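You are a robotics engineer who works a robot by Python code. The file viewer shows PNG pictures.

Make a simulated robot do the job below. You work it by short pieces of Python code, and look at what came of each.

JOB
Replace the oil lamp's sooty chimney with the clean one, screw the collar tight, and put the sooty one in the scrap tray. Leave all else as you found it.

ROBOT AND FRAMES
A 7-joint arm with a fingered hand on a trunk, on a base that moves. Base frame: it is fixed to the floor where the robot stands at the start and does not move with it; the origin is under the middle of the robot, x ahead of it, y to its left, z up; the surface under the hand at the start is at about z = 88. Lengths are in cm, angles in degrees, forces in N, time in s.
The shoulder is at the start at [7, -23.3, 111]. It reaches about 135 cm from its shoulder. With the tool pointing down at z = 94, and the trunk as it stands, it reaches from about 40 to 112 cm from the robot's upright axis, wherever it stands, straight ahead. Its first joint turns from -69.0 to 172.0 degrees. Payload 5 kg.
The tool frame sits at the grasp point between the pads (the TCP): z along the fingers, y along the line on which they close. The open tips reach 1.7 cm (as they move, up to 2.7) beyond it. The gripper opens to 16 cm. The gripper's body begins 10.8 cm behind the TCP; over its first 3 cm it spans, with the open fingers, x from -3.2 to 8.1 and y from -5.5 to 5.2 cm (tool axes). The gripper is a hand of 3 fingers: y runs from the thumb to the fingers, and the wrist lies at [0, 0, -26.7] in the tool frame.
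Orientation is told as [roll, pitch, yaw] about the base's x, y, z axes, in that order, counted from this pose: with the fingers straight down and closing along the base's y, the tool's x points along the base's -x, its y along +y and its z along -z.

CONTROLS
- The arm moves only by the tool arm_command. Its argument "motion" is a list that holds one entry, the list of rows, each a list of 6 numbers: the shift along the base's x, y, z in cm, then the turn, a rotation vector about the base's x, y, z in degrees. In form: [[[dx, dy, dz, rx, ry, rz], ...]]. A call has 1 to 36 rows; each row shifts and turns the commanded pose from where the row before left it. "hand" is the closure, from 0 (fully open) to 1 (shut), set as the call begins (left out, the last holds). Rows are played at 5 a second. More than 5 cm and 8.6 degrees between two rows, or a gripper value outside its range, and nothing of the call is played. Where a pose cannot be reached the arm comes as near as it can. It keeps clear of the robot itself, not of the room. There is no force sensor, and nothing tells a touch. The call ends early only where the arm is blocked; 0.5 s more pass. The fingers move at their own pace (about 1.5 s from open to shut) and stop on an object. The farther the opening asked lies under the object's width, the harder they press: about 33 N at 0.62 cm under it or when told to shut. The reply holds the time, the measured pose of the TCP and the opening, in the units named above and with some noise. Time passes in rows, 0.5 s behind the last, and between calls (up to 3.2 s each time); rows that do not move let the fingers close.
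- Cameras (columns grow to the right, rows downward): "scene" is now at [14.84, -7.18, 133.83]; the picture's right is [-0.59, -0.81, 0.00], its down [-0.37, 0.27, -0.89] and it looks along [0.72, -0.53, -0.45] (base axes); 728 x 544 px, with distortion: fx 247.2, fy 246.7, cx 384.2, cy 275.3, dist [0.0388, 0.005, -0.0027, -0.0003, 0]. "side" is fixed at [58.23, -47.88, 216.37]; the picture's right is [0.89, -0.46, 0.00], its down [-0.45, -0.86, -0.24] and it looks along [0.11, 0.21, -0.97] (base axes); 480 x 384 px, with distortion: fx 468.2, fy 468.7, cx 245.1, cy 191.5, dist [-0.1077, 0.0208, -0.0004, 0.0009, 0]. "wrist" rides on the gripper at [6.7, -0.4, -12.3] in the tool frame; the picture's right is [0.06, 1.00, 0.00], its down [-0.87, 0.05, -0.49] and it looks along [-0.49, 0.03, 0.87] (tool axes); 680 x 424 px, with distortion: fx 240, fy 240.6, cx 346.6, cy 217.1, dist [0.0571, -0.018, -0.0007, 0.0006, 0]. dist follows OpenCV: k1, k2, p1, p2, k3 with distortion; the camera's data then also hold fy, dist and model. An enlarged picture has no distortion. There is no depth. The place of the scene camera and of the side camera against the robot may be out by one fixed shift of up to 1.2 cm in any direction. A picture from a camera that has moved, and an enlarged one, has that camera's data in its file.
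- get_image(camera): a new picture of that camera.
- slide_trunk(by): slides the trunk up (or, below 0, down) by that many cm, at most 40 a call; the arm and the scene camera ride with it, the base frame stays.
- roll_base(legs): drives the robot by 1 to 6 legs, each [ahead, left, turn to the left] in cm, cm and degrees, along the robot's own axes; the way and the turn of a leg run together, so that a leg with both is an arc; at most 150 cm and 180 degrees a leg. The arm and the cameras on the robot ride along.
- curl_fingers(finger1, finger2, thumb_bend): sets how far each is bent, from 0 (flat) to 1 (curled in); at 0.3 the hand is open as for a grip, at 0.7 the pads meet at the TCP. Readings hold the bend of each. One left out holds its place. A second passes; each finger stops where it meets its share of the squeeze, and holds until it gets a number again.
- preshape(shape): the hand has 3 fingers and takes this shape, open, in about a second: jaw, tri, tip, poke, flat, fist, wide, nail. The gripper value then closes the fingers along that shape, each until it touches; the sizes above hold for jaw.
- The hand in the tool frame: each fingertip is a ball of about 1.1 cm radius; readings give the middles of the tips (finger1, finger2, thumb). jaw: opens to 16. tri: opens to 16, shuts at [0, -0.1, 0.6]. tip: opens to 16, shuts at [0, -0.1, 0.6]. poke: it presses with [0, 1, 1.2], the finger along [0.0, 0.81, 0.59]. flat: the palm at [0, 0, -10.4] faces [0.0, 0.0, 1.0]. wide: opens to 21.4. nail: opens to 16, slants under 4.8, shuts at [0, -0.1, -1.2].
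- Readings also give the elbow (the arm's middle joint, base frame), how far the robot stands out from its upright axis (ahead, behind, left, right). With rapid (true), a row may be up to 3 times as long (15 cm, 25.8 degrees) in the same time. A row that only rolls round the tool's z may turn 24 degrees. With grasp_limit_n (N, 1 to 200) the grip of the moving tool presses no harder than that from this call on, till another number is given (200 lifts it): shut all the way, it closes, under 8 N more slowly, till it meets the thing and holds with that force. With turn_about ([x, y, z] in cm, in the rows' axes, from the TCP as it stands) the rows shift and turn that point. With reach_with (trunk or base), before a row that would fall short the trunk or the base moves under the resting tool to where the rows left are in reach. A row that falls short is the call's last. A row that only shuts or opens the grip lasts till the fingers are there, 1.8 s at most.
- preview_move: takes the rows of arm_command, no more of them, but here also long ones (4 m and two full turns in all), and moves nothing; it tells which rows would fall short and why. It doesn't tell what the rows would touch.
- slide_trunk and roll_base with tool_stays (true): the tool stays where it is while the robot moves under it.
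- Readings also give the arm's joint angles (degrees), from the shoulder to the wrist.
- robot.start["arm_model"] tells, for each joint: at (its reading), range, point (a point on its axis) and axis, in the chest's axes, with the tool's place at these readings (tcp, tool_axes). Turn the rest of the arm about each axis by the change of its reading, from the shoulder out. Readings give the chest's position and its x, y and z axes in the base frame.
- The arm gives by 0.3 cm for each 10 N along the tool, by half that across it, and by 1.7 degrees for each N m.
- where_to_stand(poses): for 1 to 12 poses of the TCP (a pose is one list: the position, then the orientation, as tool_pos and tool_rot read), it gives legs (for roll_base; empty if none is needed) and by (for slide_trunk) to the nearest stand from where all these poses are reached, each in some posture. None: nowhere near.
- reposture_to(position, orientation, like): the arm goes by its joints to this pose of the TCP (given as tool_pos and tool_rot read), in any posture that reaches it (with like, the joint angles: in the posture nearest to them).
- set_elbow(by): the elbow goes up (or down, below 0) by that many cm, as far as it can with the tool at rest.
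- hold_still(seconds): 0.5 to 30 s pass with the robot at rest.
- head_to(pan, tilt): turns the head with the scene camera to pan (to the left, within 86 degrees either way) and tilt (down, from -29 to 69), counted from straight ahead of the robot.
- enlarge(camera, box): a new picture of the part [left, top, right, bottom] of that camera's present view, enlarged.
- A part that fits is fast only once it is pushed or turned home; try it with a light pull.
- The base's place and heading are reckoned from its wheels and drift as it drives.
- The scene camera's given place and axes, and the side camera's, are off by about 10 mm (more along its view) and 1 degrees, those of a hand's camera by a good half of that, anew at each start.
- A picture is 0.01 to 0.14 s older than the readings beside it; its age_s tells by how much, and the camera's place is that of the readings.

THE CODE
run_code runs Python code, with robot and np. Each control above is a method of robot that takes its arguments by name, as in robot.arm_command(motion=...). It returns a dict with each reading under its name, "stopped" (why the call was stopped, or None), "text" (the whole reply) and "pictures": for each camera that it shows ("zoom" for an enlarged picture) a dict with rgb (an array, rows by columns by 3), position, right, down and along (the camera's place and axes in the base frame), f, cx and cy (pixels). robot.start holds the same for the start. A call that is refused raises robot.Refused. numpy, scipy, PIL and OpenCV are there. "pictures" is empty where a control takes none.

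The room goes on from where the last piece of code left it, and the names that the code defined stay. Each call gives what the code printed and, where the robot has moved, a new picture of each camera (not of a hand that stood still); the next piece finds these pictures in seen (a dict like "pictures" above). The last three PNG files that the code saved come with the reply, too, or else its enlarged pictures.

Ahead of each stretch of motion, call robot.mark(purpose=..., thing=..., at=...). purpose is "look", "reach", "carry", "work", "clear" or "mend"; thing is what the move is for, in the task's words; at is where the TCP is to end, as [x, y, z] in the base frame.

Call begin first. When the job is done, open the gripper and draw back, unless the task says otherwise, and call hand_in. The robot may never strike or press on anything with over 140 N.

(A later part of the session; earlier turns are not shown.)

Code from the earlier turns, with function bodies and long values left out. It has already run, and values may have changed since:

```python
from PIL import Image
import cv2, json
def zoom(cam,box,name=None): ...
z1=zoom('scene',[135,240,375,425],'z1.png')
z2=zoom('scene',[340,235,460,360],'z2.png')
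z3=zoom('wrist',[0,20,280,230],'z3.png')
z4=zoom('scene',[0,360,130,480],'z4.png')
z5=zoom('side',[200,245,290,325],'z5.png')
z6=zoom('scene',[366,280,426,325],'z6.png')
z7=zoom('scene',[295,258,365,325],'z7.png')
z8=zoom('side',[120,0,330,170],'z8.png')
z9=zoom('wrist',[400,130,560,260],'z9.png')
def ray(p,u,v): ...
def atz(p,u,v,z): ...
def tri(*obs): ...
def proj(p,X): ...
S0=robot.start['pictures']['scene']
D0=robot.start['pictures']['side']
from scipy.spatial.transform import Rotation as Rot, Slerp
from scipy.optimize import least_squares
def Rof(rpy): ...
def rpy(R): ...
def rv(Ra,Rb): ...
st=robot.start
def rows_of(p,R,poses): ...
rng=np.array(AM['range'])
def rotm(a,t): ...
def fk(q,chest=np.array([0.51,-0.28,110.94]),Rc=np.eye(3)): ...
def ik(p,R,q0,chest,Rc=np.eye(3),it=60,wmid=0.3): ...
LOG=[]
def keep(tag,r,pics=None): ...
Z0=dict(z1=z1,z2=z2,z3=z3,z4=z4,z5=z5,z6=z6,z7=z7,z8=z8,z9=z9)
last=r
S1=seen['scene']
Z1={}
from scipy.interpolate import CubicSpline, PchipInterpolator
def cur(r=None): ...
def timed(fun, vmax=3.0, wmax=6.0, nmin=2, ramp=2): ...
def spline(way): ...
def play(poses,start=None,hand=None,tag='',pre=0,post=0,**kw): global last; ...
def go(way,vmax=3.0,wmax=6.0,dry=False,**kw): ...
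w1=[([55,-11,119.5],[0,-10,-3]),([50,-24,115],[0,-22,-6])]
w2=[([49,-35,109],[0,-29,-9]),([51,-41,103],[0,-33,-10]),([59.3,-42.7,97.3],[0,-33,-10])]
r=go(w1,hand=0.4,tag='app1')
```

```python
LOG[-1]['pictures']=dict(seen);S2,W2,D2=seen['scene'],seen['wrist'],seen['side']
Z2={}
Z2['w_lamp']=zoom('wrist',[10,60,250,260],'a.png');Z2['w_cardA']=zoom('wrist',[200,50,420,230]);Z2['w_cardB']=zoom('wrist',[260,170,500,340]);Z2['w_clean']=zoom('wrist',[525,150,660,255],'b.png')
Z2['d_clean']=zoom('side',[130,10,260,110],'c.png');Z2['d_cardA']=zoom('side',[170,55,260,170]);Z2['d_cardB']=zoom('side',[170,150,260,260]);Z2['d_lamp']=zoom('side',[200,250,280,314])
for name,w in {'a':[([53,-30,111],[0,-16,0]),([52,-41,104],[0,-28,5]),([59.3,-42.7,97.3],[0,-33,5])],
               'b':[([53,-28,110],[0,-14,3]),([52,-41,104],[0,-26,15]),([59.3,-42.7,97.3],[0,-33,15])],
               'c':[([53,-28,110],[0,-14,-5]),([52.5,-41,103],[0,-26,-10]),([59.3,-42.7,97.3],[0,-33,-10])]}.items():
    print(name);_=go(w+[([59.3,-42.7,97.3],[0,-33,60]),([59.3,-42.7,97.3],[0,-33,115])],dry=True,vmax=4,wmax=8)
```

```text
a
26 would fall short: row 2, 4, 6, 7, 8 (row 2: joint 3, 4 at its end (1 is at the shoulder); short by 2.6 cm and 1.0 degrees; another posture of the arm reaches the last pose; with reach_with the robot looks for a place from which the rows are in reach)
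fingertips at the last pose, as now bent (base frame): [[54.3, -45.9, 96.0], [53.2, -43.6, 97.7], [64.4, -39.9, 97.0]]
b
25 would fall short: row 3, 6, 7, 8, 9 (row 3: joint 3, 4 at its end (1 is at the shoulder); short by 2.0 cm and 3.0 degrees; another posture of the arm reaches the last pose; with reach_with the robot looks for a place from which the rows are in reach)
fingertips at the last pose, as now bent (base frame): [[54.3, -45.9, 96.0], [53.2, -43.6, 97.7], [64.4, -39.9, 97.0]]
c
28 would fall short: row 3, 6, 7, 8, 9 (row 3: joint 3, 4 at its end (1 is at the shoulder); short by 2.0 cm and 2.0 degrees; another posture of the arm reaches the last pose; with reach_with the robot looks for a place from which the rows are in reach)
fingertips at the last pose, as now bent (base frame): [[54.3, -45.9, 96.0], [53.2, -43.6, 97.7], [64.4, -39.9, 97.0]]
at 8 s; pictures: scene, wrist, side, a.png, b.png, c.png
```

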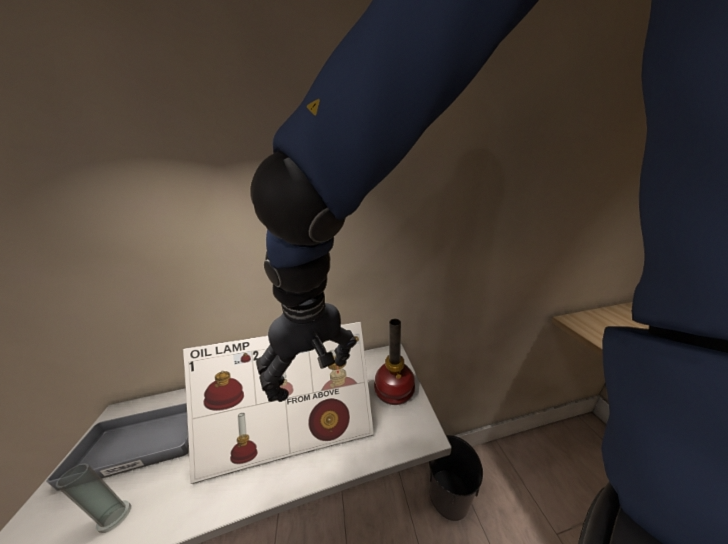

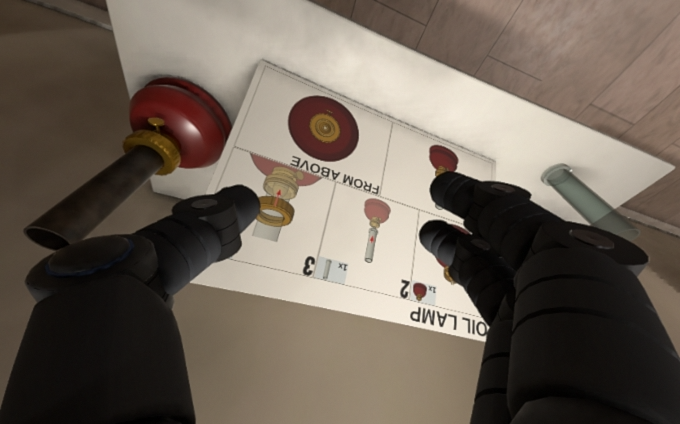

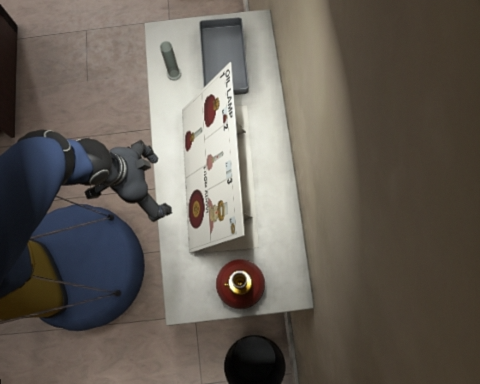

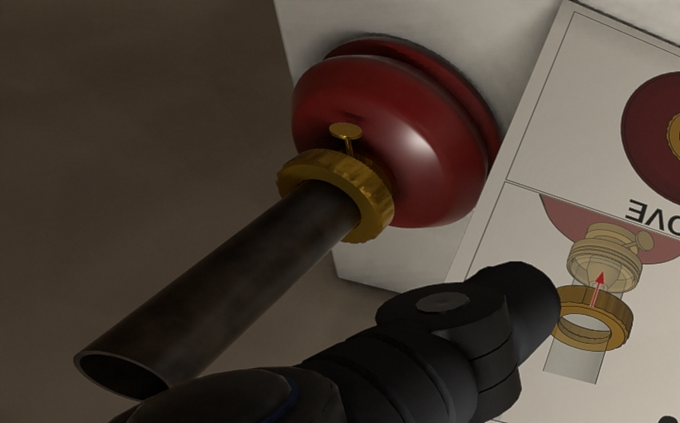

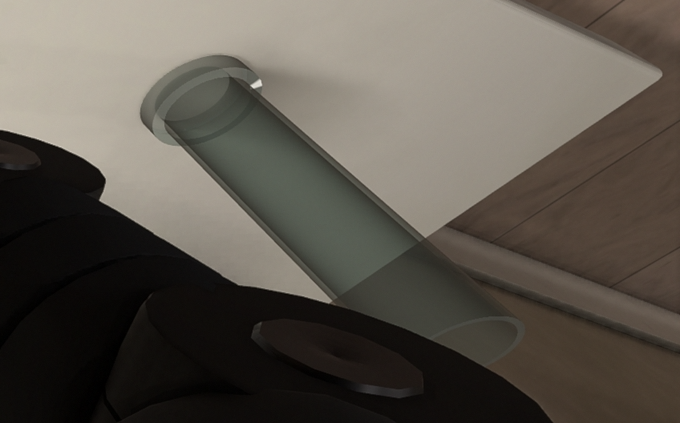

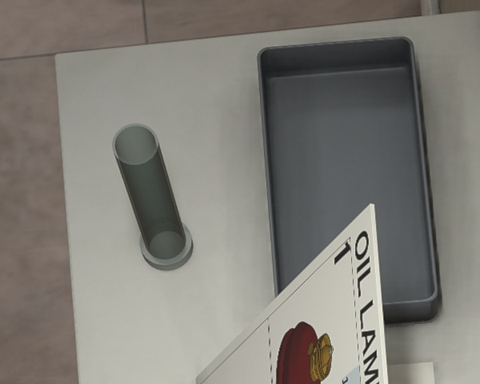

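```python
# rectify each tile onto the card plane, match SIFT against a reference tile
cTL,cTR,cBR,cBL=np.array([82.4,5,113]),np.array([64.84,-34.6,113]),np.array([50.84,-28.8,85.7]),np.array([68.5,11.1,85.7])
ex=(cTR-cTL);LW=np.linalg.norm(ex);ex/=LW;ey=(cBL-cTL);ey-=ex*(ey@ex);LH=np.linalg.norm(ey);ey/=LH
SC=25;MG=4
def rect(p):
    u,v=np.meshgrid(np.arange(int((LW+2*MG)*SC))/SC-MG,np.arange(int((LH+2*MG)*SC))/SC-MG)
    X=cTL+u[...,None]*ex+v[...,None]*ey
    m=proj(p,X.reshape(-1,3)).reshape(u.shape+(2,)).astype(np.float32)
    g=cv2.cvtColor(p['rgb'],cv2.COLOR_RGB2GRAY)
    im=cv2.remap(g,m[...,0],m[...,1],cv2.INTER_CUBIC)
    ok=(m[...,0]>3)&(m[...,0]<g.shape[1]-4)&(m[...,1]>3)&(m[...,1]<g.shape[0]-4)
    return im,ok,m
REF,REFok,_=rect(Z0['z1'])
def hp(im):
    a=im.astype(np.float32)+8
    return np.log(cv2.GaussianBlur(a,(0,0),1.6))-np.log(cv2.GaussianBlur(a,(0,0),9))
REFh=hp(REF)
FE=cv2.goodFeaturesToTrack(REFh,170,0.02,32,mask=cv2.erode(REFok.astype(np.uint8),np.ones((51,51))),blockSize=15).reshape(-1,2)
# keep the features on the card's print
kp=[]
im0,_,m0=rect(Z0['z1'])
poly=np.array([[52,80],[640,28],[682,392],[84,506]],np.float32)
for x,y in FE:
    if cv2.pointPolygonTest(poly,tuple(map(float,m0[int(y),int(x)])),False)>0: kp.append((int(x),int(y)))
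FE=np.array(kp);print(len(FE))
def match(p,h=22):
    im,ok,m=rect(p);H=hp(im)
    def search(Hh,okk,S,thr):
        out=[]
        for i,(x,y) in enumerate(FE):
            if y-h-S<0 or x-h-S<0 or y+h+S+1>Hh.shape[0] or x+h+S+1>Hh.shape[1]: continue
            if not okk[y-h:y+h+1,x-h:x+h+1].all(): continue
            res=cv2.matchTemplate(Hh[y-h-S:y+h+S+1,x-h-S:x+h+S+1],REFh[y-h:y+h+1,x-h:x+h+1],cv2.TM_CCOEFF_NORMED)
            j,k=np.unravel_index(res.argmax(),res.shape)
            if res[j,k]<thr or j in(0,2*S) or k in (0,2*S): continue
            dx=.5*(res[j,k-1]-res[j,k+1])/(res[j,k-1]-2*res[j,k]+res[j,k+1]);dy=.5*(res[j-1,k]-res[j+1,k])/(res[j-1,k]-2*res[j,k]+res[j+1,k])
            out.append((i,x+k-S+dx,y+j-S+dy))
        return np.array(out).reshape(-1,3)
    o=search(H,ok,70,0.6)
    if len(o)<8: return []
    Hm,inl=cv2.findHomography(FE[o[:,0].astype(int)].astype(float),o[:,1:],cv2.RANSAC,3)
    if Hm is None or inl.sum()<7: return []
    sz=H.shape[::-1];fl=cv2.INTER_LINEAR|cv2.WARP_INVERSE_MAP
    o=search(cv2.warpPerspective(H,Hm,sz,flags=fl),cv2.warpPerspective(ok.astype(np.uint8),Hm,sz,flags=fl)>0,4,0.8)
    if len(o)<5: return []
    xy=cv2.perspectiveTransform(o[None,:,1:],Hm)[0]
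    X=cTL+(xy[:,:1]/SC-MG)*ex+(xy[:,1:]/SC-MG)*ey
    return [(int(i),*uv) for i,uv in zip(o[:,0],proj(p,X))]
VIEWS=[]
def addview(name,p,cam,epoch):
    m=match(p);print(name,len(m))
    if m: VIEWS.append(dict(name=name,p=p,cam=cam,ep=epoch,m=np.array(m)))
for nm,Z in (('0',Z0),('1',Z1),('2',Z2)):
    for k,p in Z.items():
        if 'card' in k or k=='z1': addview(nm+k,p,{'s':'scene','w':'wrist','d':'side','z':'scene'}[k[0]],0)
```

```text
72
0z1 72
0s_cardL 55
0s_cardR 46
0w_cardA 30
0w_cardB 40
0d_card 35
1s_cardL 62
1s_cardR 54
2w_cardA 25
2w_cardB 37
2d_cardA 35
2d_cardB 36
at 8 s; pictures: none, as the robot has not moved
```

```python
CAMS=['scene','side','wrist']
def corr(p,c6,pose6=None):
    q=dict(p);M=np.stack([p['right'],p['down'],p['along']],1).astype(float)
    U,_,Vt=np.linalg.svd(M);M=U@Vt
    pos=np.array(p['position'],float)+M@c6[:3];M=M@Rot.from_rotvec(c6[3:],degrees=True).as_matrix()
    if pose6 is not None:
        Q=Rot.from_rotvec(pose6[3:],degrees=True).as_matrix();pos=Q@pos+pose6[:3];M=Q@M
    q['position']=pos;q['right'],q['down'],q['along']=M.T
    return q
MAN=[ # name, pic, cam, epoch, u, v, sigma px
 ('top',Z0['z2'],'scene',0,348,53,1.5),('top',Z0['z5'],'side',0,213,164,1.5),
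 ('ctop',Z1['s_clean'],'scene',0,225,153,2),('ctop',Z2['d_clean'],'side',0,136,144,1.5),
 ('knob',Z0['z6'],'scene',0,413,423,3),('knob',Z0['z5'],'side',0,146,188,2),('knob',Z2['w_lamp'],'wrist',0,345,130,1.5),('knob',Z0['z3'],'wrist',0,62,64,3),
 ('tFL',Z2['d_clean'],'side',0,55,54,2),('tFL',Z2['w_clean'],'wrist',0,664,72,3),('tFL',Z0['z9'],'wrist',0,671,139,3),
 ('tFR',S0,'scene',0,462,386,1),('tFR',S1,'scene',0,451,453,1),('tFR',D0,'side',0,167,324,1),
 ('top',Z2['w_lamp'],'wrist',0,124,374,5),
]
CAL={c:np.zeros(6) for c in CAMS};EP={0:np.zeros(6)}
def camof(p,cam,ep,cal,epo,ref_ep):
    # the side camera is fixed in the room; robot-borne cameras of other epochs get a planar shift
    return corr(p,cal[cam],None if (cam=='side' or ep==ref_ep) else epo)
def ba(ref_ep=0,extra=None,verbose=True):
    global CAL,PTS,EPO,CARD
    names=sorted({m[0] for m in MAN});nF=len(FE)
    x0=np.r_[np.concatenate([CAL[c] for c in CAMS]),np.zeros(3),np.zeros(6),np.zeros(3),np.concatenate([tri(*[(m[1],m[4],m[5]) for m in MAN if m[0]==n])[0] for n in names])]
    uv0=FE/SC-MG
    # card texture coordinates follow from the reference view, so a homography-free plane + reference rays is used
    refm=VIEWS[0]['m'];refuv=np.zeros((nF,2));refuv[refm[:,0].astype(int)]=refm[:,1:]
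    pr=VIEWS[0]['p'];dn=np.c_[(refuv[:,0]-pr['cx'])/pr['f'],(refuv[:,1]-pr['cy'])/pr['f'],np.ones(nF)]
    n0=np.cross(ex,ey);c0=cTL+ex*LW/2+ey*LH/2
    def unpack(x):
        cal={c:x[6*i:6*i+6] for i,c in enumerate(CAMS)};pl=x[18:21];e=x[27:30];epo=np.array([e[0],e[1],0,0,0,e[2]])
        return cal,pl,epo,{n:x[30+3*i:33+3*i] for i,n in enumerate(names)}
    def cardpts(cal,pl,epo):
        q=camof(pr,'scene',0,cal,epo,ref_ep);d=dn@np.stack([q['right'],q['down'],q['along']])
        n=n0+pl[0]/57*ex+pl[1]/57*ey;n/=np.linalg.norm(n);c=c0+pl[2]*n0
        return q['position']+d*(((c-q['position'])@n)/(d@n))[:,None],n,c
    def res(x,parts=False):
        cal,pl,epo,P=unpack(x);X,n,c=cardpts(cal,pl,epo);R=[];info=[]
        for V in VIEWS[1:]:
            q=camof(V['p'],V['cam'],V['ep'],cal,epo,ref_ep);m=V['m']
            e=(proj(q,X[m[:,0].astype(int)])-m[:,1:]);info.append((V['name'],e.mean(0),e.std(0)))
            R.append(e.ravel()/(V['p']['f']*0.0009*np.sqrt(len(m)/8)))
        for nme,p,cam,ep,u,v,s in MAN:
            e=proj(camof(p,cam,ep,cal,epo,ref_ep),P[nme])[0]-[u,v];R.append(e/s);info.append((nme,cam,e))
        for c_,sp,sr in (('scene',.8,.7),('side',.8,.7),('wrist',.35,.4)): R.append(cal[c_]/np.r_[[sp]*3,[sr]*3])
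        R.append(x[21:27]);R.append(x[27:30]/[.5,.5,.5])
        if extra: R.append(extra(cal,P,epo))
        return info if parts else np.concatenate(R)
    s=least_squares(res,x0,loss='soft_l1');cal,pl,epo,P=unpack(s.x)
    sd=np.sqrt(np.diag(np.linalg.inv(s.jac.T@s.jac)))
    CAL,PTS,EPO=cal,P,epo;CARD=cardpts(cal,pl,epo)[1:]
    if verbose:
        for i,c in enumerate(CAMS): print(c,cal[c],'+-',sd[6*i:6*i+6])
        print('epoch',epo,'card',CARD)
        for i,n in enumerate(names): print(n,P[n],'+-',sd[30+3*i:33+3*i])
        for t in res(s.x,True): print(t)
ba()
```

```text
scene [ 0.44 -0.19  0.19  0.8  -0.96  0.57] +- [0.29 0.13 0.29 0.08 0.17 0.12]
side [-1.11 -0.07 -0.54 -0.27  0.35 -0.42] +- [0.5  0.45 0.38 0.17 0.24 0.19]
wrist [ 0.14 -0.61  0.31  0.15 -0.15  0.13] +- [0.33 0.18 0.2  0.15 0.12 0.15]
epoch [-0. -0.  0.  0.  0.  0.] card (array([ 0.8 , -0.34, -0.49]), array([ 65.4 , -11.15, 100.13]))
ctop [ 69.94  22.43 103.28] +- [0.2  0.36 0.29]
knob [ 55.72 -41.33  96.37] +- [0.19 0.36 0.22]
tFL [69.2  43.75 86.82] +- [0.24 0.56 0.46]
tFR [ 36.62 -43.18  87.08] +- [0.3  0.44 0.66]
top [ 59.14 -42.64 113.6 ] +- [0.2  0.35 0.23]
('0s_cardL', array([ 0.03, -0.07]), array([0.04, 0.04]))
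('0s_cardR', array([-0.03, -0.07]), array([0.02, 0.04]))
('0w_cardA', array([-0.19,  0.1 ]), array([0.23, 0.05]))
('0w_cardB', array([-0.06, -0.13]), array([0.19, 0.25]))
('0d_card', array([0.  , 0.06]), array([0.22, 0.12]))
('1s_cardL', array([-0.26, -0.31]), array([0.81, 0.51]))
('1s_cardR', array([ 0.3 , -0.23]), array([0.67, 0.45]))
('2w_cardA', array([0.22, 0.07]), array([0.16, 0.2 ]))
('2w_cardB', array([0.05, 0.03]), array([0.18, 0.33]))
('2d_cardA', array([ 0.02, -0.12]), array([0.26, 0.21]))
('2d_cardB', array([0.05, 0.02]), array([0.22, 0.15]))
('top', 'scene', array([ 0.53, -0.03]))
('top', 'side', array([-0.17,  0.01]))
('ctop', 'scene', array([-0.42, -0.15]))
('ctop', 'side', array([0.28, 0.75]))
('knob', 'scene', array([ 1.27, -2.54]))
('knob', 'side', array([ 0.05, -0.18]))
('knob', 'wrist', array([ 0.47, -0.65]))
('knob', 'wrist', array([ 3.61, -0.69]))
('tFL', 'side', array([-0.51, -0.64]))
('tFL', 'wrist', array([0.94, 0.3 ]))
('tFL', 'wrist', array([-3.63, -0.19]))
('tFR', 'scene', array([-1.2 ,  1.23]))
('tFR', 'scene', array([ 0.58, -5.13]))
('tFR', 'side', array([-0.6 ,  0.35]))
('top', 'wrist', array([3.33, 3.42]))
at 8 s; pictures: none, as the robot has not moved
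```

```python
REF_EP=0
def cam(p,c,ep=None):
    return camof(p,c,REF_EP if ep is None else ep,CAL,EPO,REF_EP)
def circ(c,r,R=np.eye(3),n=120):
    t=np.linspace(0,2*np.pi,n+1);return np.array(c)+(np.c_[np.cos(t),np.sin(t),0*t]*r)@R.T
def overlay(q,curves,name=None,gain=1.0,up=1,dots=True):
    im=(255*np.clip((q['rgb']/255.)**(1/gain),0,1)).astype(np.uint8)
    if up!=1: im=cv2.resize(im,None,fx=up,fy=up,interpolation=cv2.INTER_CUBIC)
    im=np.ascontiguousarray(im);cols=[(0,255,0),(0,255,255),(255,0,255),(255,255,0),(255,80,80),(80,160,255)]
    for i,X in enumerate(curves):
        uv=(proj(q,X)+.5)*up-.5
        for u,v in uv:
            if abs(u)<5000 and abs(v)<5000: cv2.circle(im,(int(round(u*8)),int(round(v*8))),6,cols[i%6],-1,cv2.LINE_AA,3)
    if name: Image.fromarray(im).save(name)
    return im
def circfit(q,pts,axis_xy):
    # z and r of a horizontal circle about a known axis from picked edge pixels
    def f(x): return [np.linalg.norm(atz(q,u,v,x[0])[:2]-axis_xy)-x[1] for u,v in pts]
    return least_squares(f,[98,2.5]).x
A=PTS['top'][:2].copy()
q6=cam(Z0['z6'],'scene');q5=cam(Z0['z5'],'side');qw=cam(Z2['w_lamp'],'wrist')
print('hole',circfit(q6,[(279,222),(443,222),(361,263),(300,249),(425,248)],A))
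print('collar top',circfit(q6,[(233,225),(490,225),(361,285),(270,266),(450,268)],A))
print('collar bottom',circfit(q6,[(230,282),(492,282),(361,358),(270,335),(450,337)],A))
print('chimney top',circfit(cam(Z0['z2'],'scene'),[(318,53),(379,53),(348,43),(348,63)],A))
def lampcurves(A,zt=98.7,zb=96.9,rc=3.0,top=113.6,zT=87.4):
    return [circ([*A,zt],rc),circ([*A,zb],rc),circ([*A,zt],1.85),circ([*A,top],1.72),circ([*A,zT],6.7)]
cv=lampcurves(A)
overlay(q6,cv,'a.png',1.6);overlay(q5,cv,'b.png',1.4,2);overlay(qw,cv,'c.png',1.7,2);
```

```text
hole [95.39  5.54]
collar top [99.37  2.86]
collar bottom [97.6   2.92]
chimney top [133.92  56.47]
at 8 s; pictures: a.png, b.png, c.png
```

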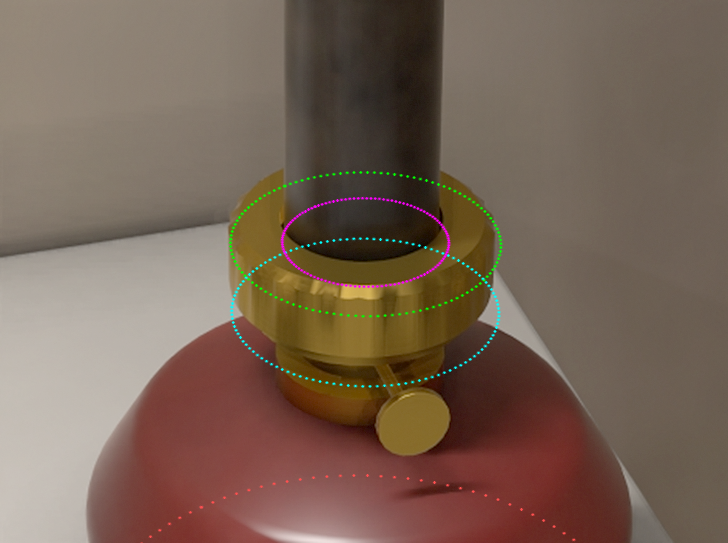

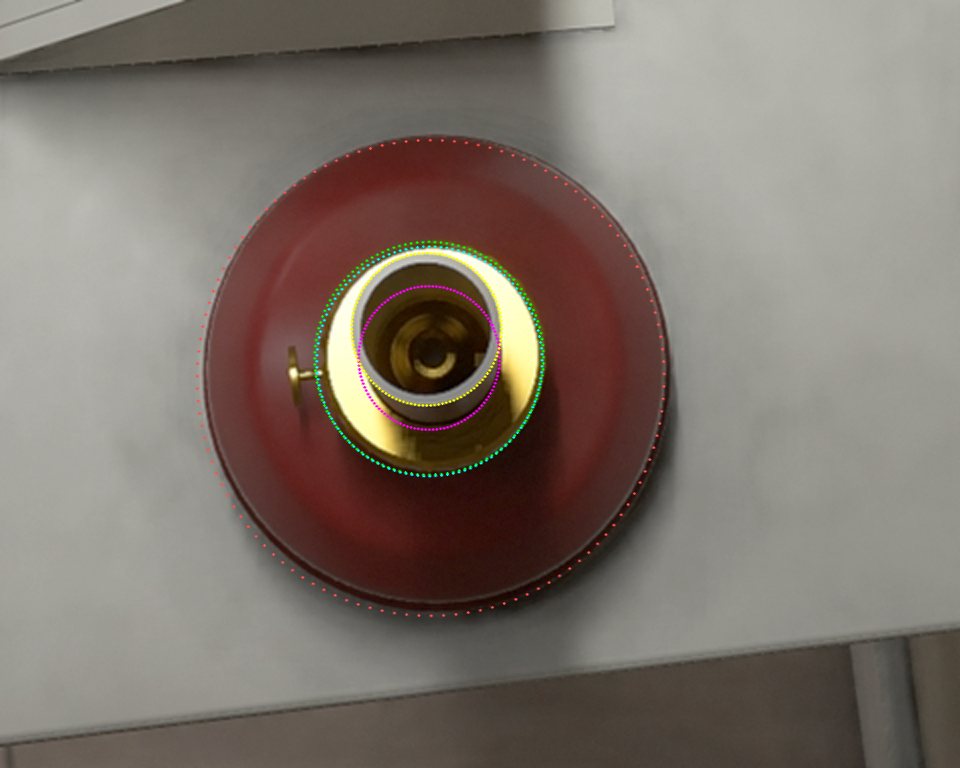

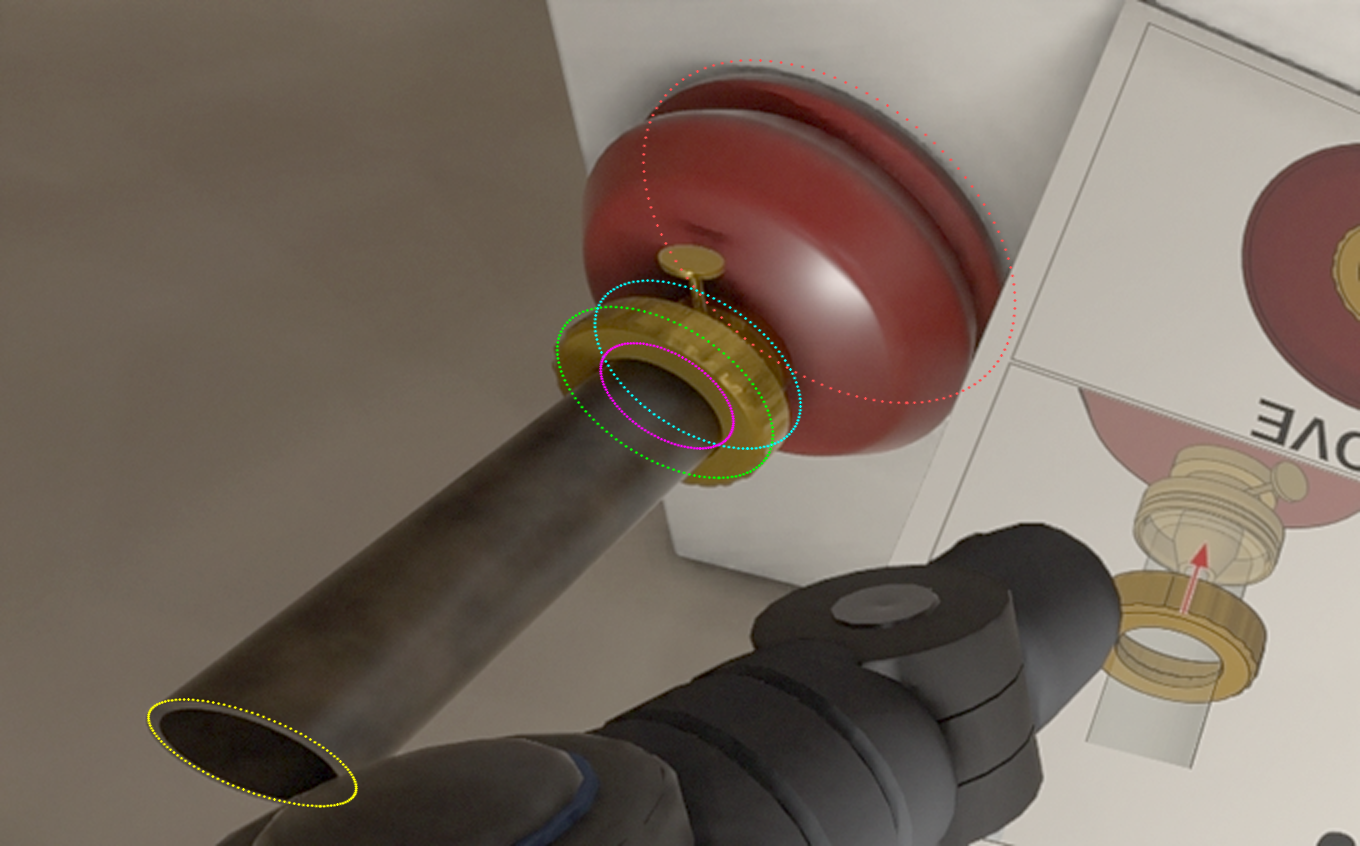

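```python
qd=cam(Z2['d_clean'],'side');qs1=cam(S1,'scene');qd0=cam(Z0['z8'],'side');qc=cam(Z1['s_clean'],'scene')
print('tray far-left front rim',tri((qd,259,50),(qc,101,172)))
print('tray rim corners z91',[atz(qd,u,v,91) for u,v in [(258,49),(413,37),(438,302)]],atz(qd0,196,223,91))
print('table',[atz(cam(D0,'side'),u,v,88) for u,v in [(167,324),(314,309),(269,11)]],atz(qd,55,54,88))
print('clean base',tri((qd,167,246),(qc,457,398),(cam(Z2['w_clean'],'wrist'),201,100)))
cardP=[tri((cam(Z0['z1'],'scene'),38,72),(qd,372,205))[0],tri((cam(Z0['z1'],'scene'),647,18),(cam(Z0['d_card'],'side'),305,297))[0],tri((cam(Z0['z1'],'scene'),692,399),(cam(Z0['d_card'],'side'),115,358))[0],tri((cam(Z0['z1'],'scene'),73,516),(qd,196,381))[0]]
print('card',np.array(cardP))
A=np.array([59.25,-42.6]);C=np.r_[A,98.5]
keyp={'turn-15':(C,[0,-33,-15]),'turn20':(C,[0,-33,20]),'turn70':(C,[0,-33,70]),'turn115':(C,[0,-33,115]),'up115':(C+[0,0,18],[0,-33,115]),'up20':(C+[0,0,18],[0,-33,20]),
 'pre':([50,-40,104],[0,-33,-10]),'park':([42,-36,89],[0,-33,69]),'chim':(C+[0,0,8],[0,-80,69]),'tray':([88,19,90.5],[0,5,69]),'overtray':([88,19,115],[0,5,69]),'clean':([70,22.4,98],[0,-45,10]),'front':([52,-20,112],[0,-45,20])}
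for dx,dy,dz in [(0,0,22),(-8,0,22),(-12,0,22),(-8,6,22),(-12,6,22),(-10,10,22)]:
    ch=np.array([0.4+dx,-0.3+dy,110.94+dz]);s=''
    for k,(p,e) in keyp.items():
        q,e1,e2,pts=ik(np.array(p,float),Rof(e),[90,70,-100,110,-60,0,20],ch)
        mg=np.minimum(q-rng[:,0],rng[:,1]-q);s+=f"{k}:{'X' if e1>.3 else ''}j{mg.argmin()+1} {mg.min():.0f} (q4 {q[3]:.0f}) | "
    print(dx,dy,dz,s)
```

```text
tray far-left front rim (array([84.09, 32.88, 91.58]), array([0.07, 0.07]))
tray rim corners z91 [array([84.19, 33.46, 91.  ]), array([96.31, 28.56, 91.  ]), array([87.04,  6.09, 91.  ])] [74.33  9.62 91.  ]
table [array([ 36.95, -43.2 ,  88.  ]), array([ 73.89, -57.77,  88.  ]), array([106.04,  28.55,  88.  ])] [69.1  42.85 88.  ]
clean base (array([69.94, 22.34, 87.91]), array([0.12, 0.05, 0.08]))
card [[ 80.85   4.57 114.22]
 [ 64.36 -34.54 114.21]
 [ 50.59 -28.68  87.7 ]
 [ 66.92  10.29  87.93]]
0 0 22 turn-15:j4 3 (q4 141) | turn20:j4 8 (q4 136) | turn70:j4 23 (q4 121) | turn115:j5 11 (q4 106) | up115:j5 4 (q4 107) | up20:j4 7 (q4 137) | pre:Xj4 0 (q4 144) | park:j4 5 (q4 139) | chim:j4 30 (q4 114) | tray:j2 11 (q4 55) | overtray:j2 8 (q4 58) | clean:j5 15 (q4 113) | front:Xj4 0 (q4 144) | 
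-8 0 22 turn-15:j4 12 (q4 132) | turn20:j4 17 (q4 127) | turn70:j5 25 (q4 111) | turn115:j5 14 (q4 96) | up115:j5 8 (q4 96) | up20:j5 12 (q4 128) | pre:Xj4 0 (q4 144) | park:j4 12 (q4 132) | chim:j4 37 (q4 107) | tray:Xj2 0 (q4 32) | overtray:Xj2 0 (q4 39) | clean:j5 17 (q4 105) | front:Xj4 0 (q4 144) | 
-12 0 22 turn-15:j5 14 (q4 127) | turn20:j4 21 (q4 123) | turn70:j5 25 (q4 106) | turn115:j5 15 (q4 90) | up115:j5 10 (q4 90) | up20:j5 14 (q4 123) | pre:j4 4 (q4 140) | park:j4 16 (q4 128) | chim:j4 41 (q4 103) | tray:Xj2 0 (q4 25) | overtray:Xj2 0 (q4 35) | clean:j5 18 (q4 100) | front:Xj4 0 (q4 144) | 
-8 6 22 turn-15:j5 14 (q4 129) | turn20:j4 20 (q4 124) | turn70:j5 22 (q4 106) | turn115:j5 11 (q4 90) | up115:j3 4 (q4 91) | up20:j5 11 (q4 124) | pre:j4 2 (q4 142) | park:j4 17 (q4 127) | chim:j4 43 (q4 101) | tray:j2 8 (q4 39) | overtray:j3 0 (q4 46) | clean:j5 19 (q4 110) | front:Xj4 0 (q4 144) | 
-12 6 22 turn-15:j5 16 (q4 124) | turn20:j4 25 (q4 119) | turn70:j5 22 (q4 101) | turn115:j5 12 (q4 84) | up115:j3 3 (q4 85) | up20:j5 13 (q4 119) | pre:j4 7 (q4 137) | park:j4 20 (q4 124) | chim:j4 47 (q4 97) | tray:Xj3 0 (q4 26) | overtray:Xj3 0 (q4 37) | clean:j5 20 (q4 105) | front:Xj4 0 (q4 144) | 
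-10 10 22 turn-15:j5 17 (q4 124) | turn20:j4 26 (q4 118) | turn70:j5 21 (q4 100) | turn115:j5 10 (q4 83) | up115:j3 0 (q4 83) | up20:j5 11 (q4 119) | pre:j4 7 (q4 137) | park:j4 22 (q4 122) | chim:j4 49 (q4 95) | tray:j2 10 (q4 38) | overtray:Xj3 0 (q4 43) | clean:j5 20 (q4 111) | front:Xj4 0 (q4 144) |
at 8 s; pictures: none, as the robot has not moved
```

```python
keyp['pre']=([53,-42,105],[0,-22,0]);keyp['front']=([62,-15,127],[0,-35,30]);keyp['up70']=(C+[0,0,18],[0,-33,70])
for dx,dy,dz in [(0,0,22),(0,0,30),(0,0,37),(0,0,44),(-4,3,30)]:
    ch=np.array([0.4+dx,-0.3+dy,110.94+dz]);s=''
    for k,(p,e) in keyp.items():
        q,e1,e2,pts=ik(np.array(p,float),Rof(e),[90,70,-100,110,-60,0,20],ch)
        mg=np.minimum(q-rng[:,0],rng[:,1]-q);s+=f"{k}:{'X' if e1>.3 else ''}j{mg.argmin()+1} {mg.min():.0f} (q4 {q[3]:.0f}) | "
    print(dx,dy,dz,s)
for name,w in {'a':[([52,-27,111],[0,-6,0]),([51,-38,106],[0,-10,5]),([52.5,-44,103],[0,-20,10]),(C,[0,-33,10])],
               'b':[([51,-26,109],[0,-3,0]),([50,-38,103],[0,-8,0]),([52.5,-42.6,102],[0,-19,0]),(C,[0,-33,0])]}.items():
    print(name);_=go(w+[(C,[0,-33,60]),(C,[0,-33,115])],dry=True,vmax=4,wmax=8)
```

```text
0 0 22 turn-15:j4 3 (q4 141) | turn20:j4 8 (q4 136) | turn70:j4 23 (q4 121) | turn115:j5 11 (q4 106) | up115:j5 4 (q4 107) | up20:j4 7 (q4 137) | pre:j4 0 (q4 144) | park:j4 5 (q4 139) | chim:j4 30 (q4 114) | tray:j2 11 (q4 55) | overtray:j2 8 (q4 58) | clean:j5 15 (q4 113) | front:j4 5 (q4 139) | up70:j5 9 (q4 121) | 
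0 0 30 turn-15:j4 7 (q4 137) | turn20:j4 11 (q4 133) | turn70:j4 26 (q4 118) | turn115:j5 15 (q4 104) | up115:j5 6 (q4 108) | up20:j4 6 (q4 138) | pre:j4 2 (q4 142) | park:j4 11 (q4 133) | chim:j4 34 (q4 110) | tray:j2 10 (q4 49) | overtray:j2 10 (q4 59) | clean:j5 13 (q4 109) | front:j4 2 (q4 142) | up70:j5 16 (q4 122) | 
0 0 37 turn-15:j4 11 (q4 133) | turn20:j4 15 (q4 129) | turn70:j4 29 (q4 115) | turn115:j5 18 (q4 101) | up115:j5 9 (q4 107) | up20:j4 7 (q4 137) | pre:j4 5 (q4 139) | park:j4 16 (q4 128) | chim:j4 39 (q4 105) | tray:j2 9 (q4 42) | overtray:j2 10 (q4 58) | clean:j5 12 (q4 105) | front:j4 1 (q4 143) | up70:j5 22 (q4 121) | 
0 0 44 turn-15:j4 16 (q4 128) | turn20:j4 20 (q4 124) | turn70:j4 34 (q4 110) | turn115:j5 22 (q4 96) | up115:j5 13 (q4 105) | up20:j4 9 (q4 135) | pre:j4 9 (q4 135) | park:j4 22 (q4 122) | chim:j4 44 (q4 100) | tray:j2 5 (q4 31) | overtray:j2 11 (q4 56) | clean:j5 11 (q4 99) | front:j4 2 (q4 142) | up70:j4 25 (q4 119) | 
-4 3 30 turn-15:j4 12 (q4 132) | turn20:j4 17 (q4 127) | turn70:j5 31 (q4 111) | turn115:j5 14 (q4 96) | up115:j5 7 (q4 100) | up20:j4 13 (q4 131) | pre:j4 8 (q4 136) | park:j4 16 (q4 128) | chim:j4 40 (q4 104) | tray:j2 9 (q4 41) | overtray:j2 9 (q4 53) | clean:j5 16 (q4 108) | front:j4 7 (q4 137) | up70:j5 15 (q4 115) | 
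a
26 every row is in reach
fingertips at the last pose, as now bent (base frame): [[54.2, -45.8, 97.2], [53.2, -43.5, 98.9], [64.4, -39.8, 98.2]]
b
27 every row is in reach
fingertips at the last pose, as now bent (base frame): [[54.2, -45.8, 97.3], [53.1, -43.5, 98.9], [64.3, -39.8, 98.2]]
at 8 s; pictures: scene, wrist, side
```

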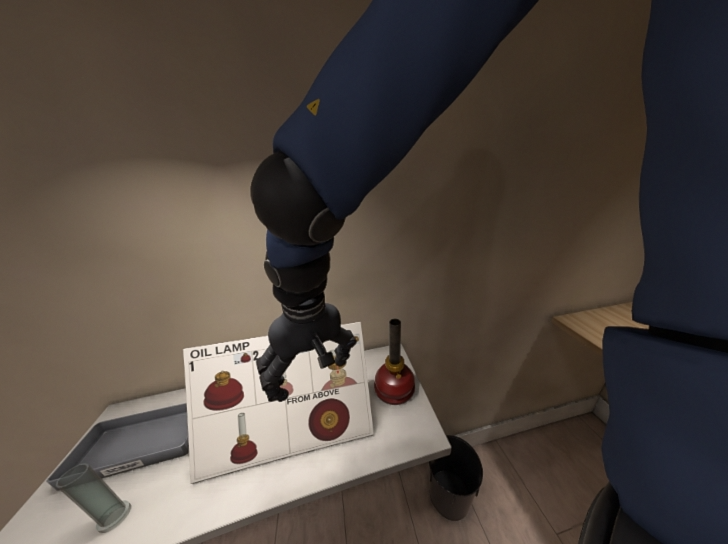

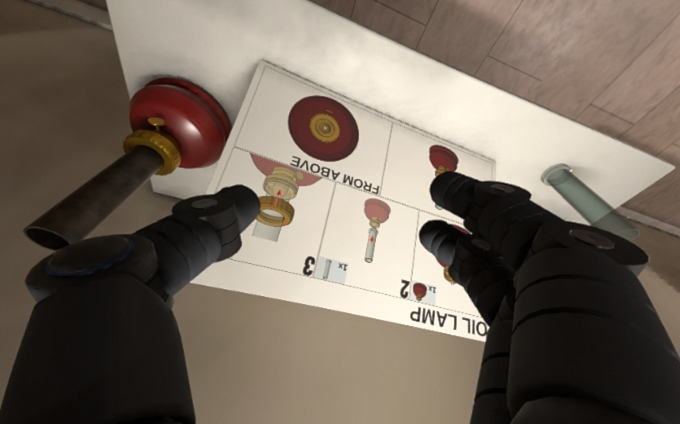

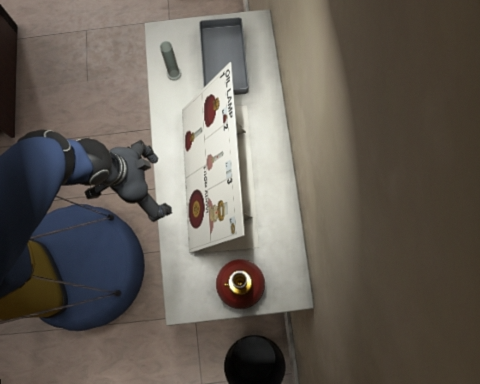

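```python
cardP=np.array(cardP)
def handspheres(w):
    y=w/2+1.1;S=[]
    for x,s in ((1.5,1),(-1.5,1),(0,-1)):
        tip=np.array([x,s*y,.55]);kn=np.array([x,s*(y+.7),-2.3]);bs=np.array([x,s*4,-10.])
        S.append([*tip,1.15]);S.append([*(tip+kn)/2,1.3])
        for t in np.linspace(0,1,5): S.append([*(kn+(bs-kn)*t),1.7+.3*t])
    for yy in (-2.8,0,2.8):
        for zz in (-13.4,-15): S.append([0,yy,zz,3.3])
    S+=[[6.7,0,-12.3,2.2],[4.5,0,-14,1.5],[0,0,-19,3.8],[0,0,-23,4.5],[0,0,-27,5.5]]
    return np.array(S)
WN=np.array([-0.937,0.349]);WP=np.array([74.4,-58.])
def dcard(X):
    o=cardP[0];a=cardP[1]-o;b=cardP[3]-o
    s=np.clip((X-o)@a/(a@a),0,1);t=np.clip((X-o)@b/(b@b),0,1)
    return np.linalg.norm(X-(o+s[:,None]*a+t[:,None]*b),axis=1)-.4
def dcyl(X,xy,r,z0,z1):
    dr=np.linalg.norm(X[:,:2]-xy,axis=1)-r;dz=np.maximum(z0-X[:,2],X[:,2]-z1)
    return np.where((dr<0)&(dz<0),np.maximum(dr,dz),np.hypot(np.maximum(dr,0),np.maximum(dz,0)))
CLEAN=np.array([69.94,22.38])
def clear(poses,w,held=None):
    S=handspheres(w)
    if held is not None:S=np.r_[S,held]
    out={}
    for i,(p,R) in enumerate(poses):
        X=p+S[:,:3]@R.T;r=S[:,3]
        for k,d in dict(card=dcard(X),wall=(X[:,:2]-WP)@WN,chim=dcyl(X,A,1.7,99.4,113.6),collar=dcyl(X,A,2.92,97.6,99.4),body=np.minimum(dcyl(X,A,6.6,88,93),dcyl(X,A,4.5,88,95)),knob=np.linalg.norm(X-PTS['knob'],axis=1)-.8,clean=dcyl(X,CLEAN,1.8,88,103.4),table=X[:,2]-88).items():
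            m=(d-r).min()
            if k not in out or m<out[k][0]: out[k]=(round(float(m),1),i)
    return out
for a in (-25,-15,-5,60,115,125,135): print(a,clear([(C,Rof([0,-33,a]))],8))
wA=[([51,-26,109.5],[0,-3,-3]),([50,-37.5,104],[0,-8,-4]),([52.3,-42.2,102],[0,-18,-6])]
wB=[([56,-42.3,100.3],[0,-27,-8]),(C,[0,-33,-10])]
ps=go(wA+wB,dry=True);print(clear(ps,9))
```

```text
-25 {'card': (2.1, 0), 'wall': (16.5, 0), 'chim': (1.8, 0), 'collar': (1.0, 0), 'body': (1.2, 0), 'knob': (4.2, 0), 'clean': (56.1, 0), 'table': (8.1, 0)}
-15 {'card': (2.6, 0), 'wall': (17.4, 0), 'chim': (1.8, 0), 'collar': (1.0, 0), 'body': (1.2, 0), 'knob': (3.7, 0), 'clean': (56.4, 0), 'table': (8.1, 0)}
-5 {'card': (2.8, 0), 'wall': (16.8, 0), 'chim': (1.8, 0), 'collar': (1.0, 0), 'body': (1.2, 0), 'knob': (3.1, 0), 'clean': (56.6, 0), 'table': (8.1, 0)}
60 {'card': (5.9, 0), 'wall': (12.4, 0), 'chim': (1.8, 0), 'collar': (1.0, 0), 'body': (1.2, 0), 'knob': (-0.3, 0), 'clean': (59.8, 0), 'table': (8.1, 0)}
115 {'card': (9.2, 0), 'wall': (3.6, 0), 'chim': (1.8, 0), 'collar': (1.0, 0), 'body': (1.2, 0), 'knob': (1.7, 0), 'clean': (59.9, 0), 'table': (8.1, 0)}
125 {'card': (8.3, 0), 'wall': (2.0, 0), 'chim': (1.8, 0), 'collar': (1.0, 0), 'body': (1.2, 0), 'knob': (2.2, 0), 'clean': (59.2, 0), 'table': (8.1, 0)}
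135 {'card': (7.4, 0), 'wall': (0.7, 0), 'chim': (1.8, 0), 'collar': (1.0, 0), 'body': (1.2, 0), 'knob': (2.7, 0), 'clean': (58.5, 0), 'table': (8.1, 0)}
16 every row is in reach
fingertips at the last pose, as now bent (base frame): [[59.2, -36.7, 97.3], [61.7, -37.1, 98.9], [58.3, -48.4, 98.2]]
{'card': (2.0, 13), 'wall': (17.1, 15), 'chim': (1.9, 15), 'collar': (1.5, 14), 'body': (1.4, 15), 'knob': (3.4, 13), 'clean': (36.8, 0), 'table': (8.1, 15)}
at 8 s; pictures: scene, wrist, side
```

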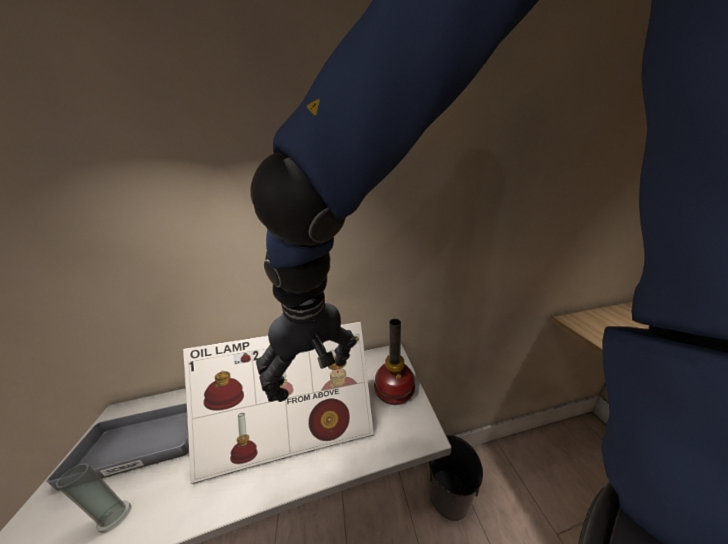

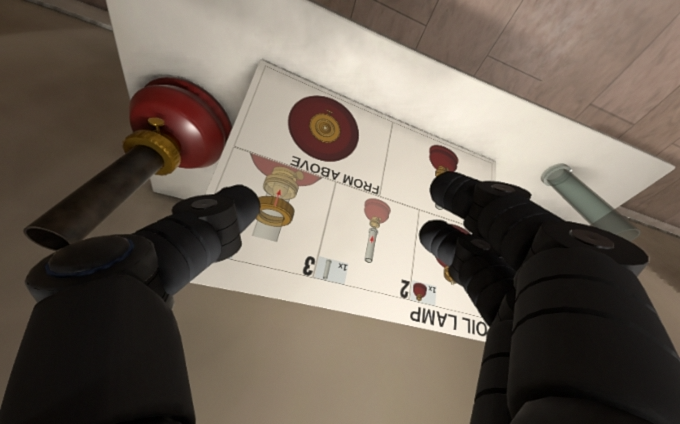

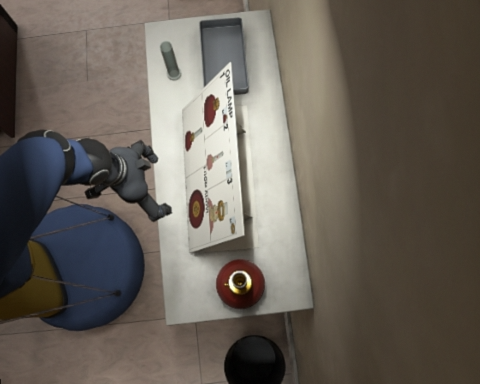

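```python
TH=37.;DEL=10.8;MP=np.array([0.74,0,0.54])
def gpose(c,psi,th=None):
    R=Rof([0,-(TH if th is None else th),psi])@Rot.from_euler('z',DEL,degrees=True).as_matrix()
    return np.array(c,float)-R@MP,R
def gw(c,psi,th=None):
    p,R=gpose(c,psi,th);return (p,rpy(R))
G=np.r_[A,98.75]
for a in (-20,-10,0,30,60,70,80,100,110,120): print(a,clear([gpose(G,a)],5.3),clear([gpose(G,a)],7.6)['card'])
wA=[([51,-26,109.5],[0,-3,-4]),([50,-37.5,104.5],[2,-9,-9]),gw([52.5,-42.2,102.3],-3,20)]
wB=[gw([56,-42.3,100.5],-6,29),gw(G,-8)]
ps=go(wA+wB,dry=True);print(clear(ps,8.2));print(wA[-1],wB[-1])
_=go(wA+wB+[gw(G,a) for a in (20,50,80,112)],dry=True,vmax=4,wmax=8)
```

```text
-20 {'card': (3.0, 0), 'wall': (16.1, 0), 'chim': (0.4, 0), 'collar': (-0.2, 0), 'body': (2.6, 0), 'knob': (3.9, 0), 'clean': (57.2, 0), 'table': (9.6, 0)} (2.4, 0)
-10 {'card': (3.6, 0), 'wall': (16.7, 0), 'chim': (0.4, 0), 'collar': (-0.2, 0), 'body': (2.6, 0), 'knob': (3.5, 0), 'clean': (57.8, 0), 'table': (9.6, 0)} (2.8, 0)
0 {'card': (4.1, 0), 'wall': (17.1, 0), 'chim': (0.4, 0), 'collar': (-0.2, 0), 'body': (2.6, 0), 'knob': (3.0, 0), 'clean': (58.2, 0), 'table': (9.6, 0)} (3.0, 0)
30 {'card': (4.6, 0), 'wall': (15.5, 0), 'chim': (0.4, 0), 'collar': (-0.2, 0), 'body': (2.6, 0), 'knob': (1.5, 0), 'clean': (58.9, 0), 'table': (9.6, 0)} (3.6, 0)
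60 {'card': (5.7, 0), 'wall': (13.7, 0), 'chim': (0.4, 0), 'collar': (-0.2, 0), 'body': (2.6, 0), 'knob': (0.5, 0), 'clean': (59.6, 0), 'table': (9.6, 0)} (5.0, 0)
70 {'card': (6.1, 0), 'wall': (13.3, 0), 'chim': (0.4, 0), 'collar': (-0.2, 0), 'body': (2.6, 0), 'knob': (0.4, 0), 'clean': (60.1, 0), 'table': (9.6, 0)} (5.7, 0)
80 {'card': (6.6, 0), 'wall': (11.0, 0), 'chim': (0.4, 0), 'collar': (-0.2, 0), 'body': (2.6, 0), 'knob': (0.5, 0), 'clean': (60.6, 0), 'table': (9.6, 0)} (6.4, 0)
100 {'card': (7.8, 0), 'wall': (5.9, 0), 'chim': (0.4, 0), 'collar': (-0.2, 0), 'body': (2.6, 0), 'knob': (1.1, 0), 'clean': (61.7, 0), 'table': (9.6, 0)} (8.1, 0)
110 {'card': (8.5, 0), 'wall': (3.6, 0), 'chim': (0.4, 0), 'collar': (-0.2, 0), 'body': (2.6, 0), 'knob': (1.6, 0), 'clean': (61.1, 0), 'table': (9.6, 0)} (9.0, 0)
120 {'card': (8.9, 0), 'wall': (1.7, 0), 'chim': (0.4, 0), 'collar': (-0.2, 0), 'body': (2.6, 0), 'knob': (2.0, 0), 'clean': (60.5, 0), 'table': (9.6, 0)} (9.1, 0)
16 every row is in reach
fingertips at the last pose, as now bent (base frame): [[60.3, -36.8, 99.0], [62.5, -37.7, 100.7], [57.9, -48.3, 98.6]]
{'card': (2.4, 14), 'wall': (16.9, 15), 'chim': (1.1, 15), 'collar': (1.2, 15), 'body': (2.5, 15), 'knob': (4.0, 13), 'clean': (37.1, 0), 'table': (9.4, 15)}
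(array([ 52.99, -42.36, 103.06]), array([  3.9 , -19.63, -14.48])) (array([ 59.48, -42.77,  99.62]), array([  8.04, -36.24, -21.43]))
28 every row is in reach
fingertips at the last pose, as now bent (base frame): [[53.6, -44.4, 99.0], [53.2, -42.0, 100.8], [64.7, -40.6, 98.6]]
at 8 s; pictures: scene, wrist, side
```

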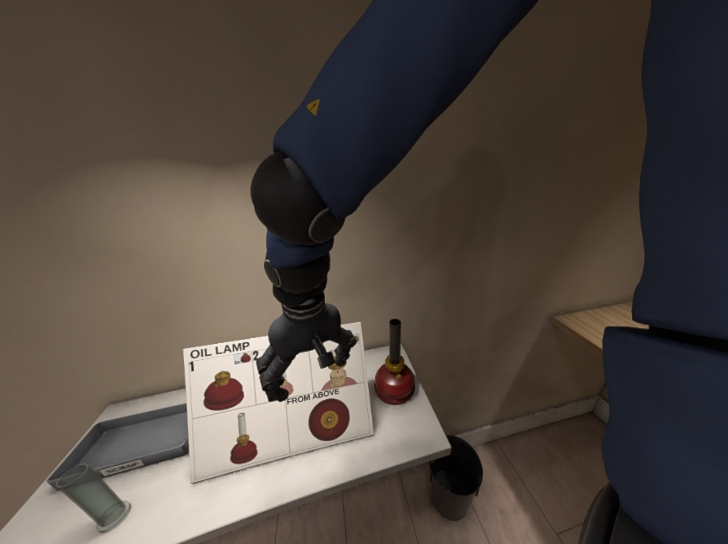

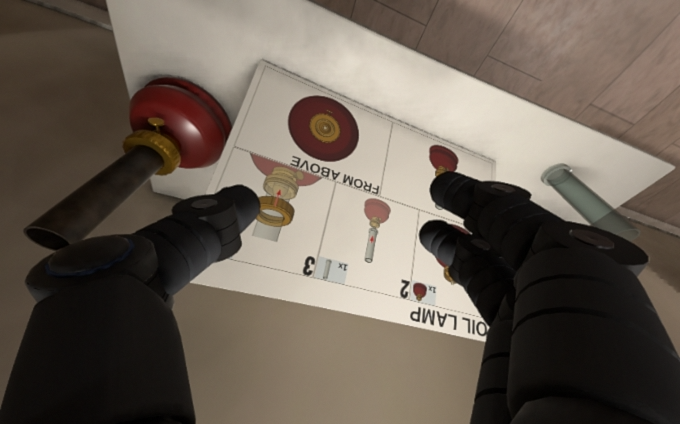

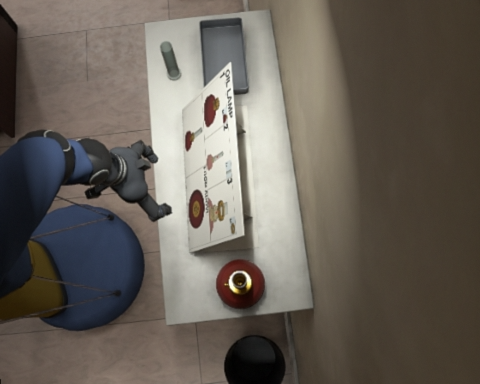

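```python
robot.mark(purpose='reach',thing='collar',at=list(map(float,gw(G,-8)[0])))
r=go(wA,hand=0.48,tag='app2');print(r['text']);print(wA[-1])
```

```text
app2 t 11.3 pos [52.81, -42.54, 103.02] rot [4.1, -19.4, -14.8] w 8.26 bend [0.49, 0.49, 0.5] q [135.9, 77.9, -132.9, 143.9, -76.4, -11.2, 76.7] stopped None
time: 11.3
tool_pos: [52.81, -42.54, 103.02]
tool_rot: [4.1, -19.4, -14.8]
grip_width: 8.26
shape: jaw
bend: [0.49, 0.49, 0.5]
fingertips: [[1.48, 5.22, 0.55], [-1.51, 5.24, 0.59], [0.0, -5.26, 0.55]]
joint angles: [135.9, 77.9, -132.9, 143.9, -76.4, -11.2, 76.7]
elbow: [18.89, -77.64, 141.32]
joints allow a turn about the tool's z of: [90.0, -240.0]
trunk travel left (down, up): [-72.0, 22.0]
robot x, y, heading: [0.12, 0.37, 0.0]
stands out: [57.2, 28.0, 28.0, 87.3]
chest position: [0.34, -0.72, 132.7]
chest axes: [[1.0, -0.0001, -0.0021], [0.0001, 1.0, 0.0058], [0.0021, -0.0058, 1.0]]
head pan, tilt: [-36.2, 26.8]
(array([ 52.99, -42.36, 103.06]), array([  3.9 , -19.63, -14.48]))
at 11 s; pictures: scene, wrist, side
```

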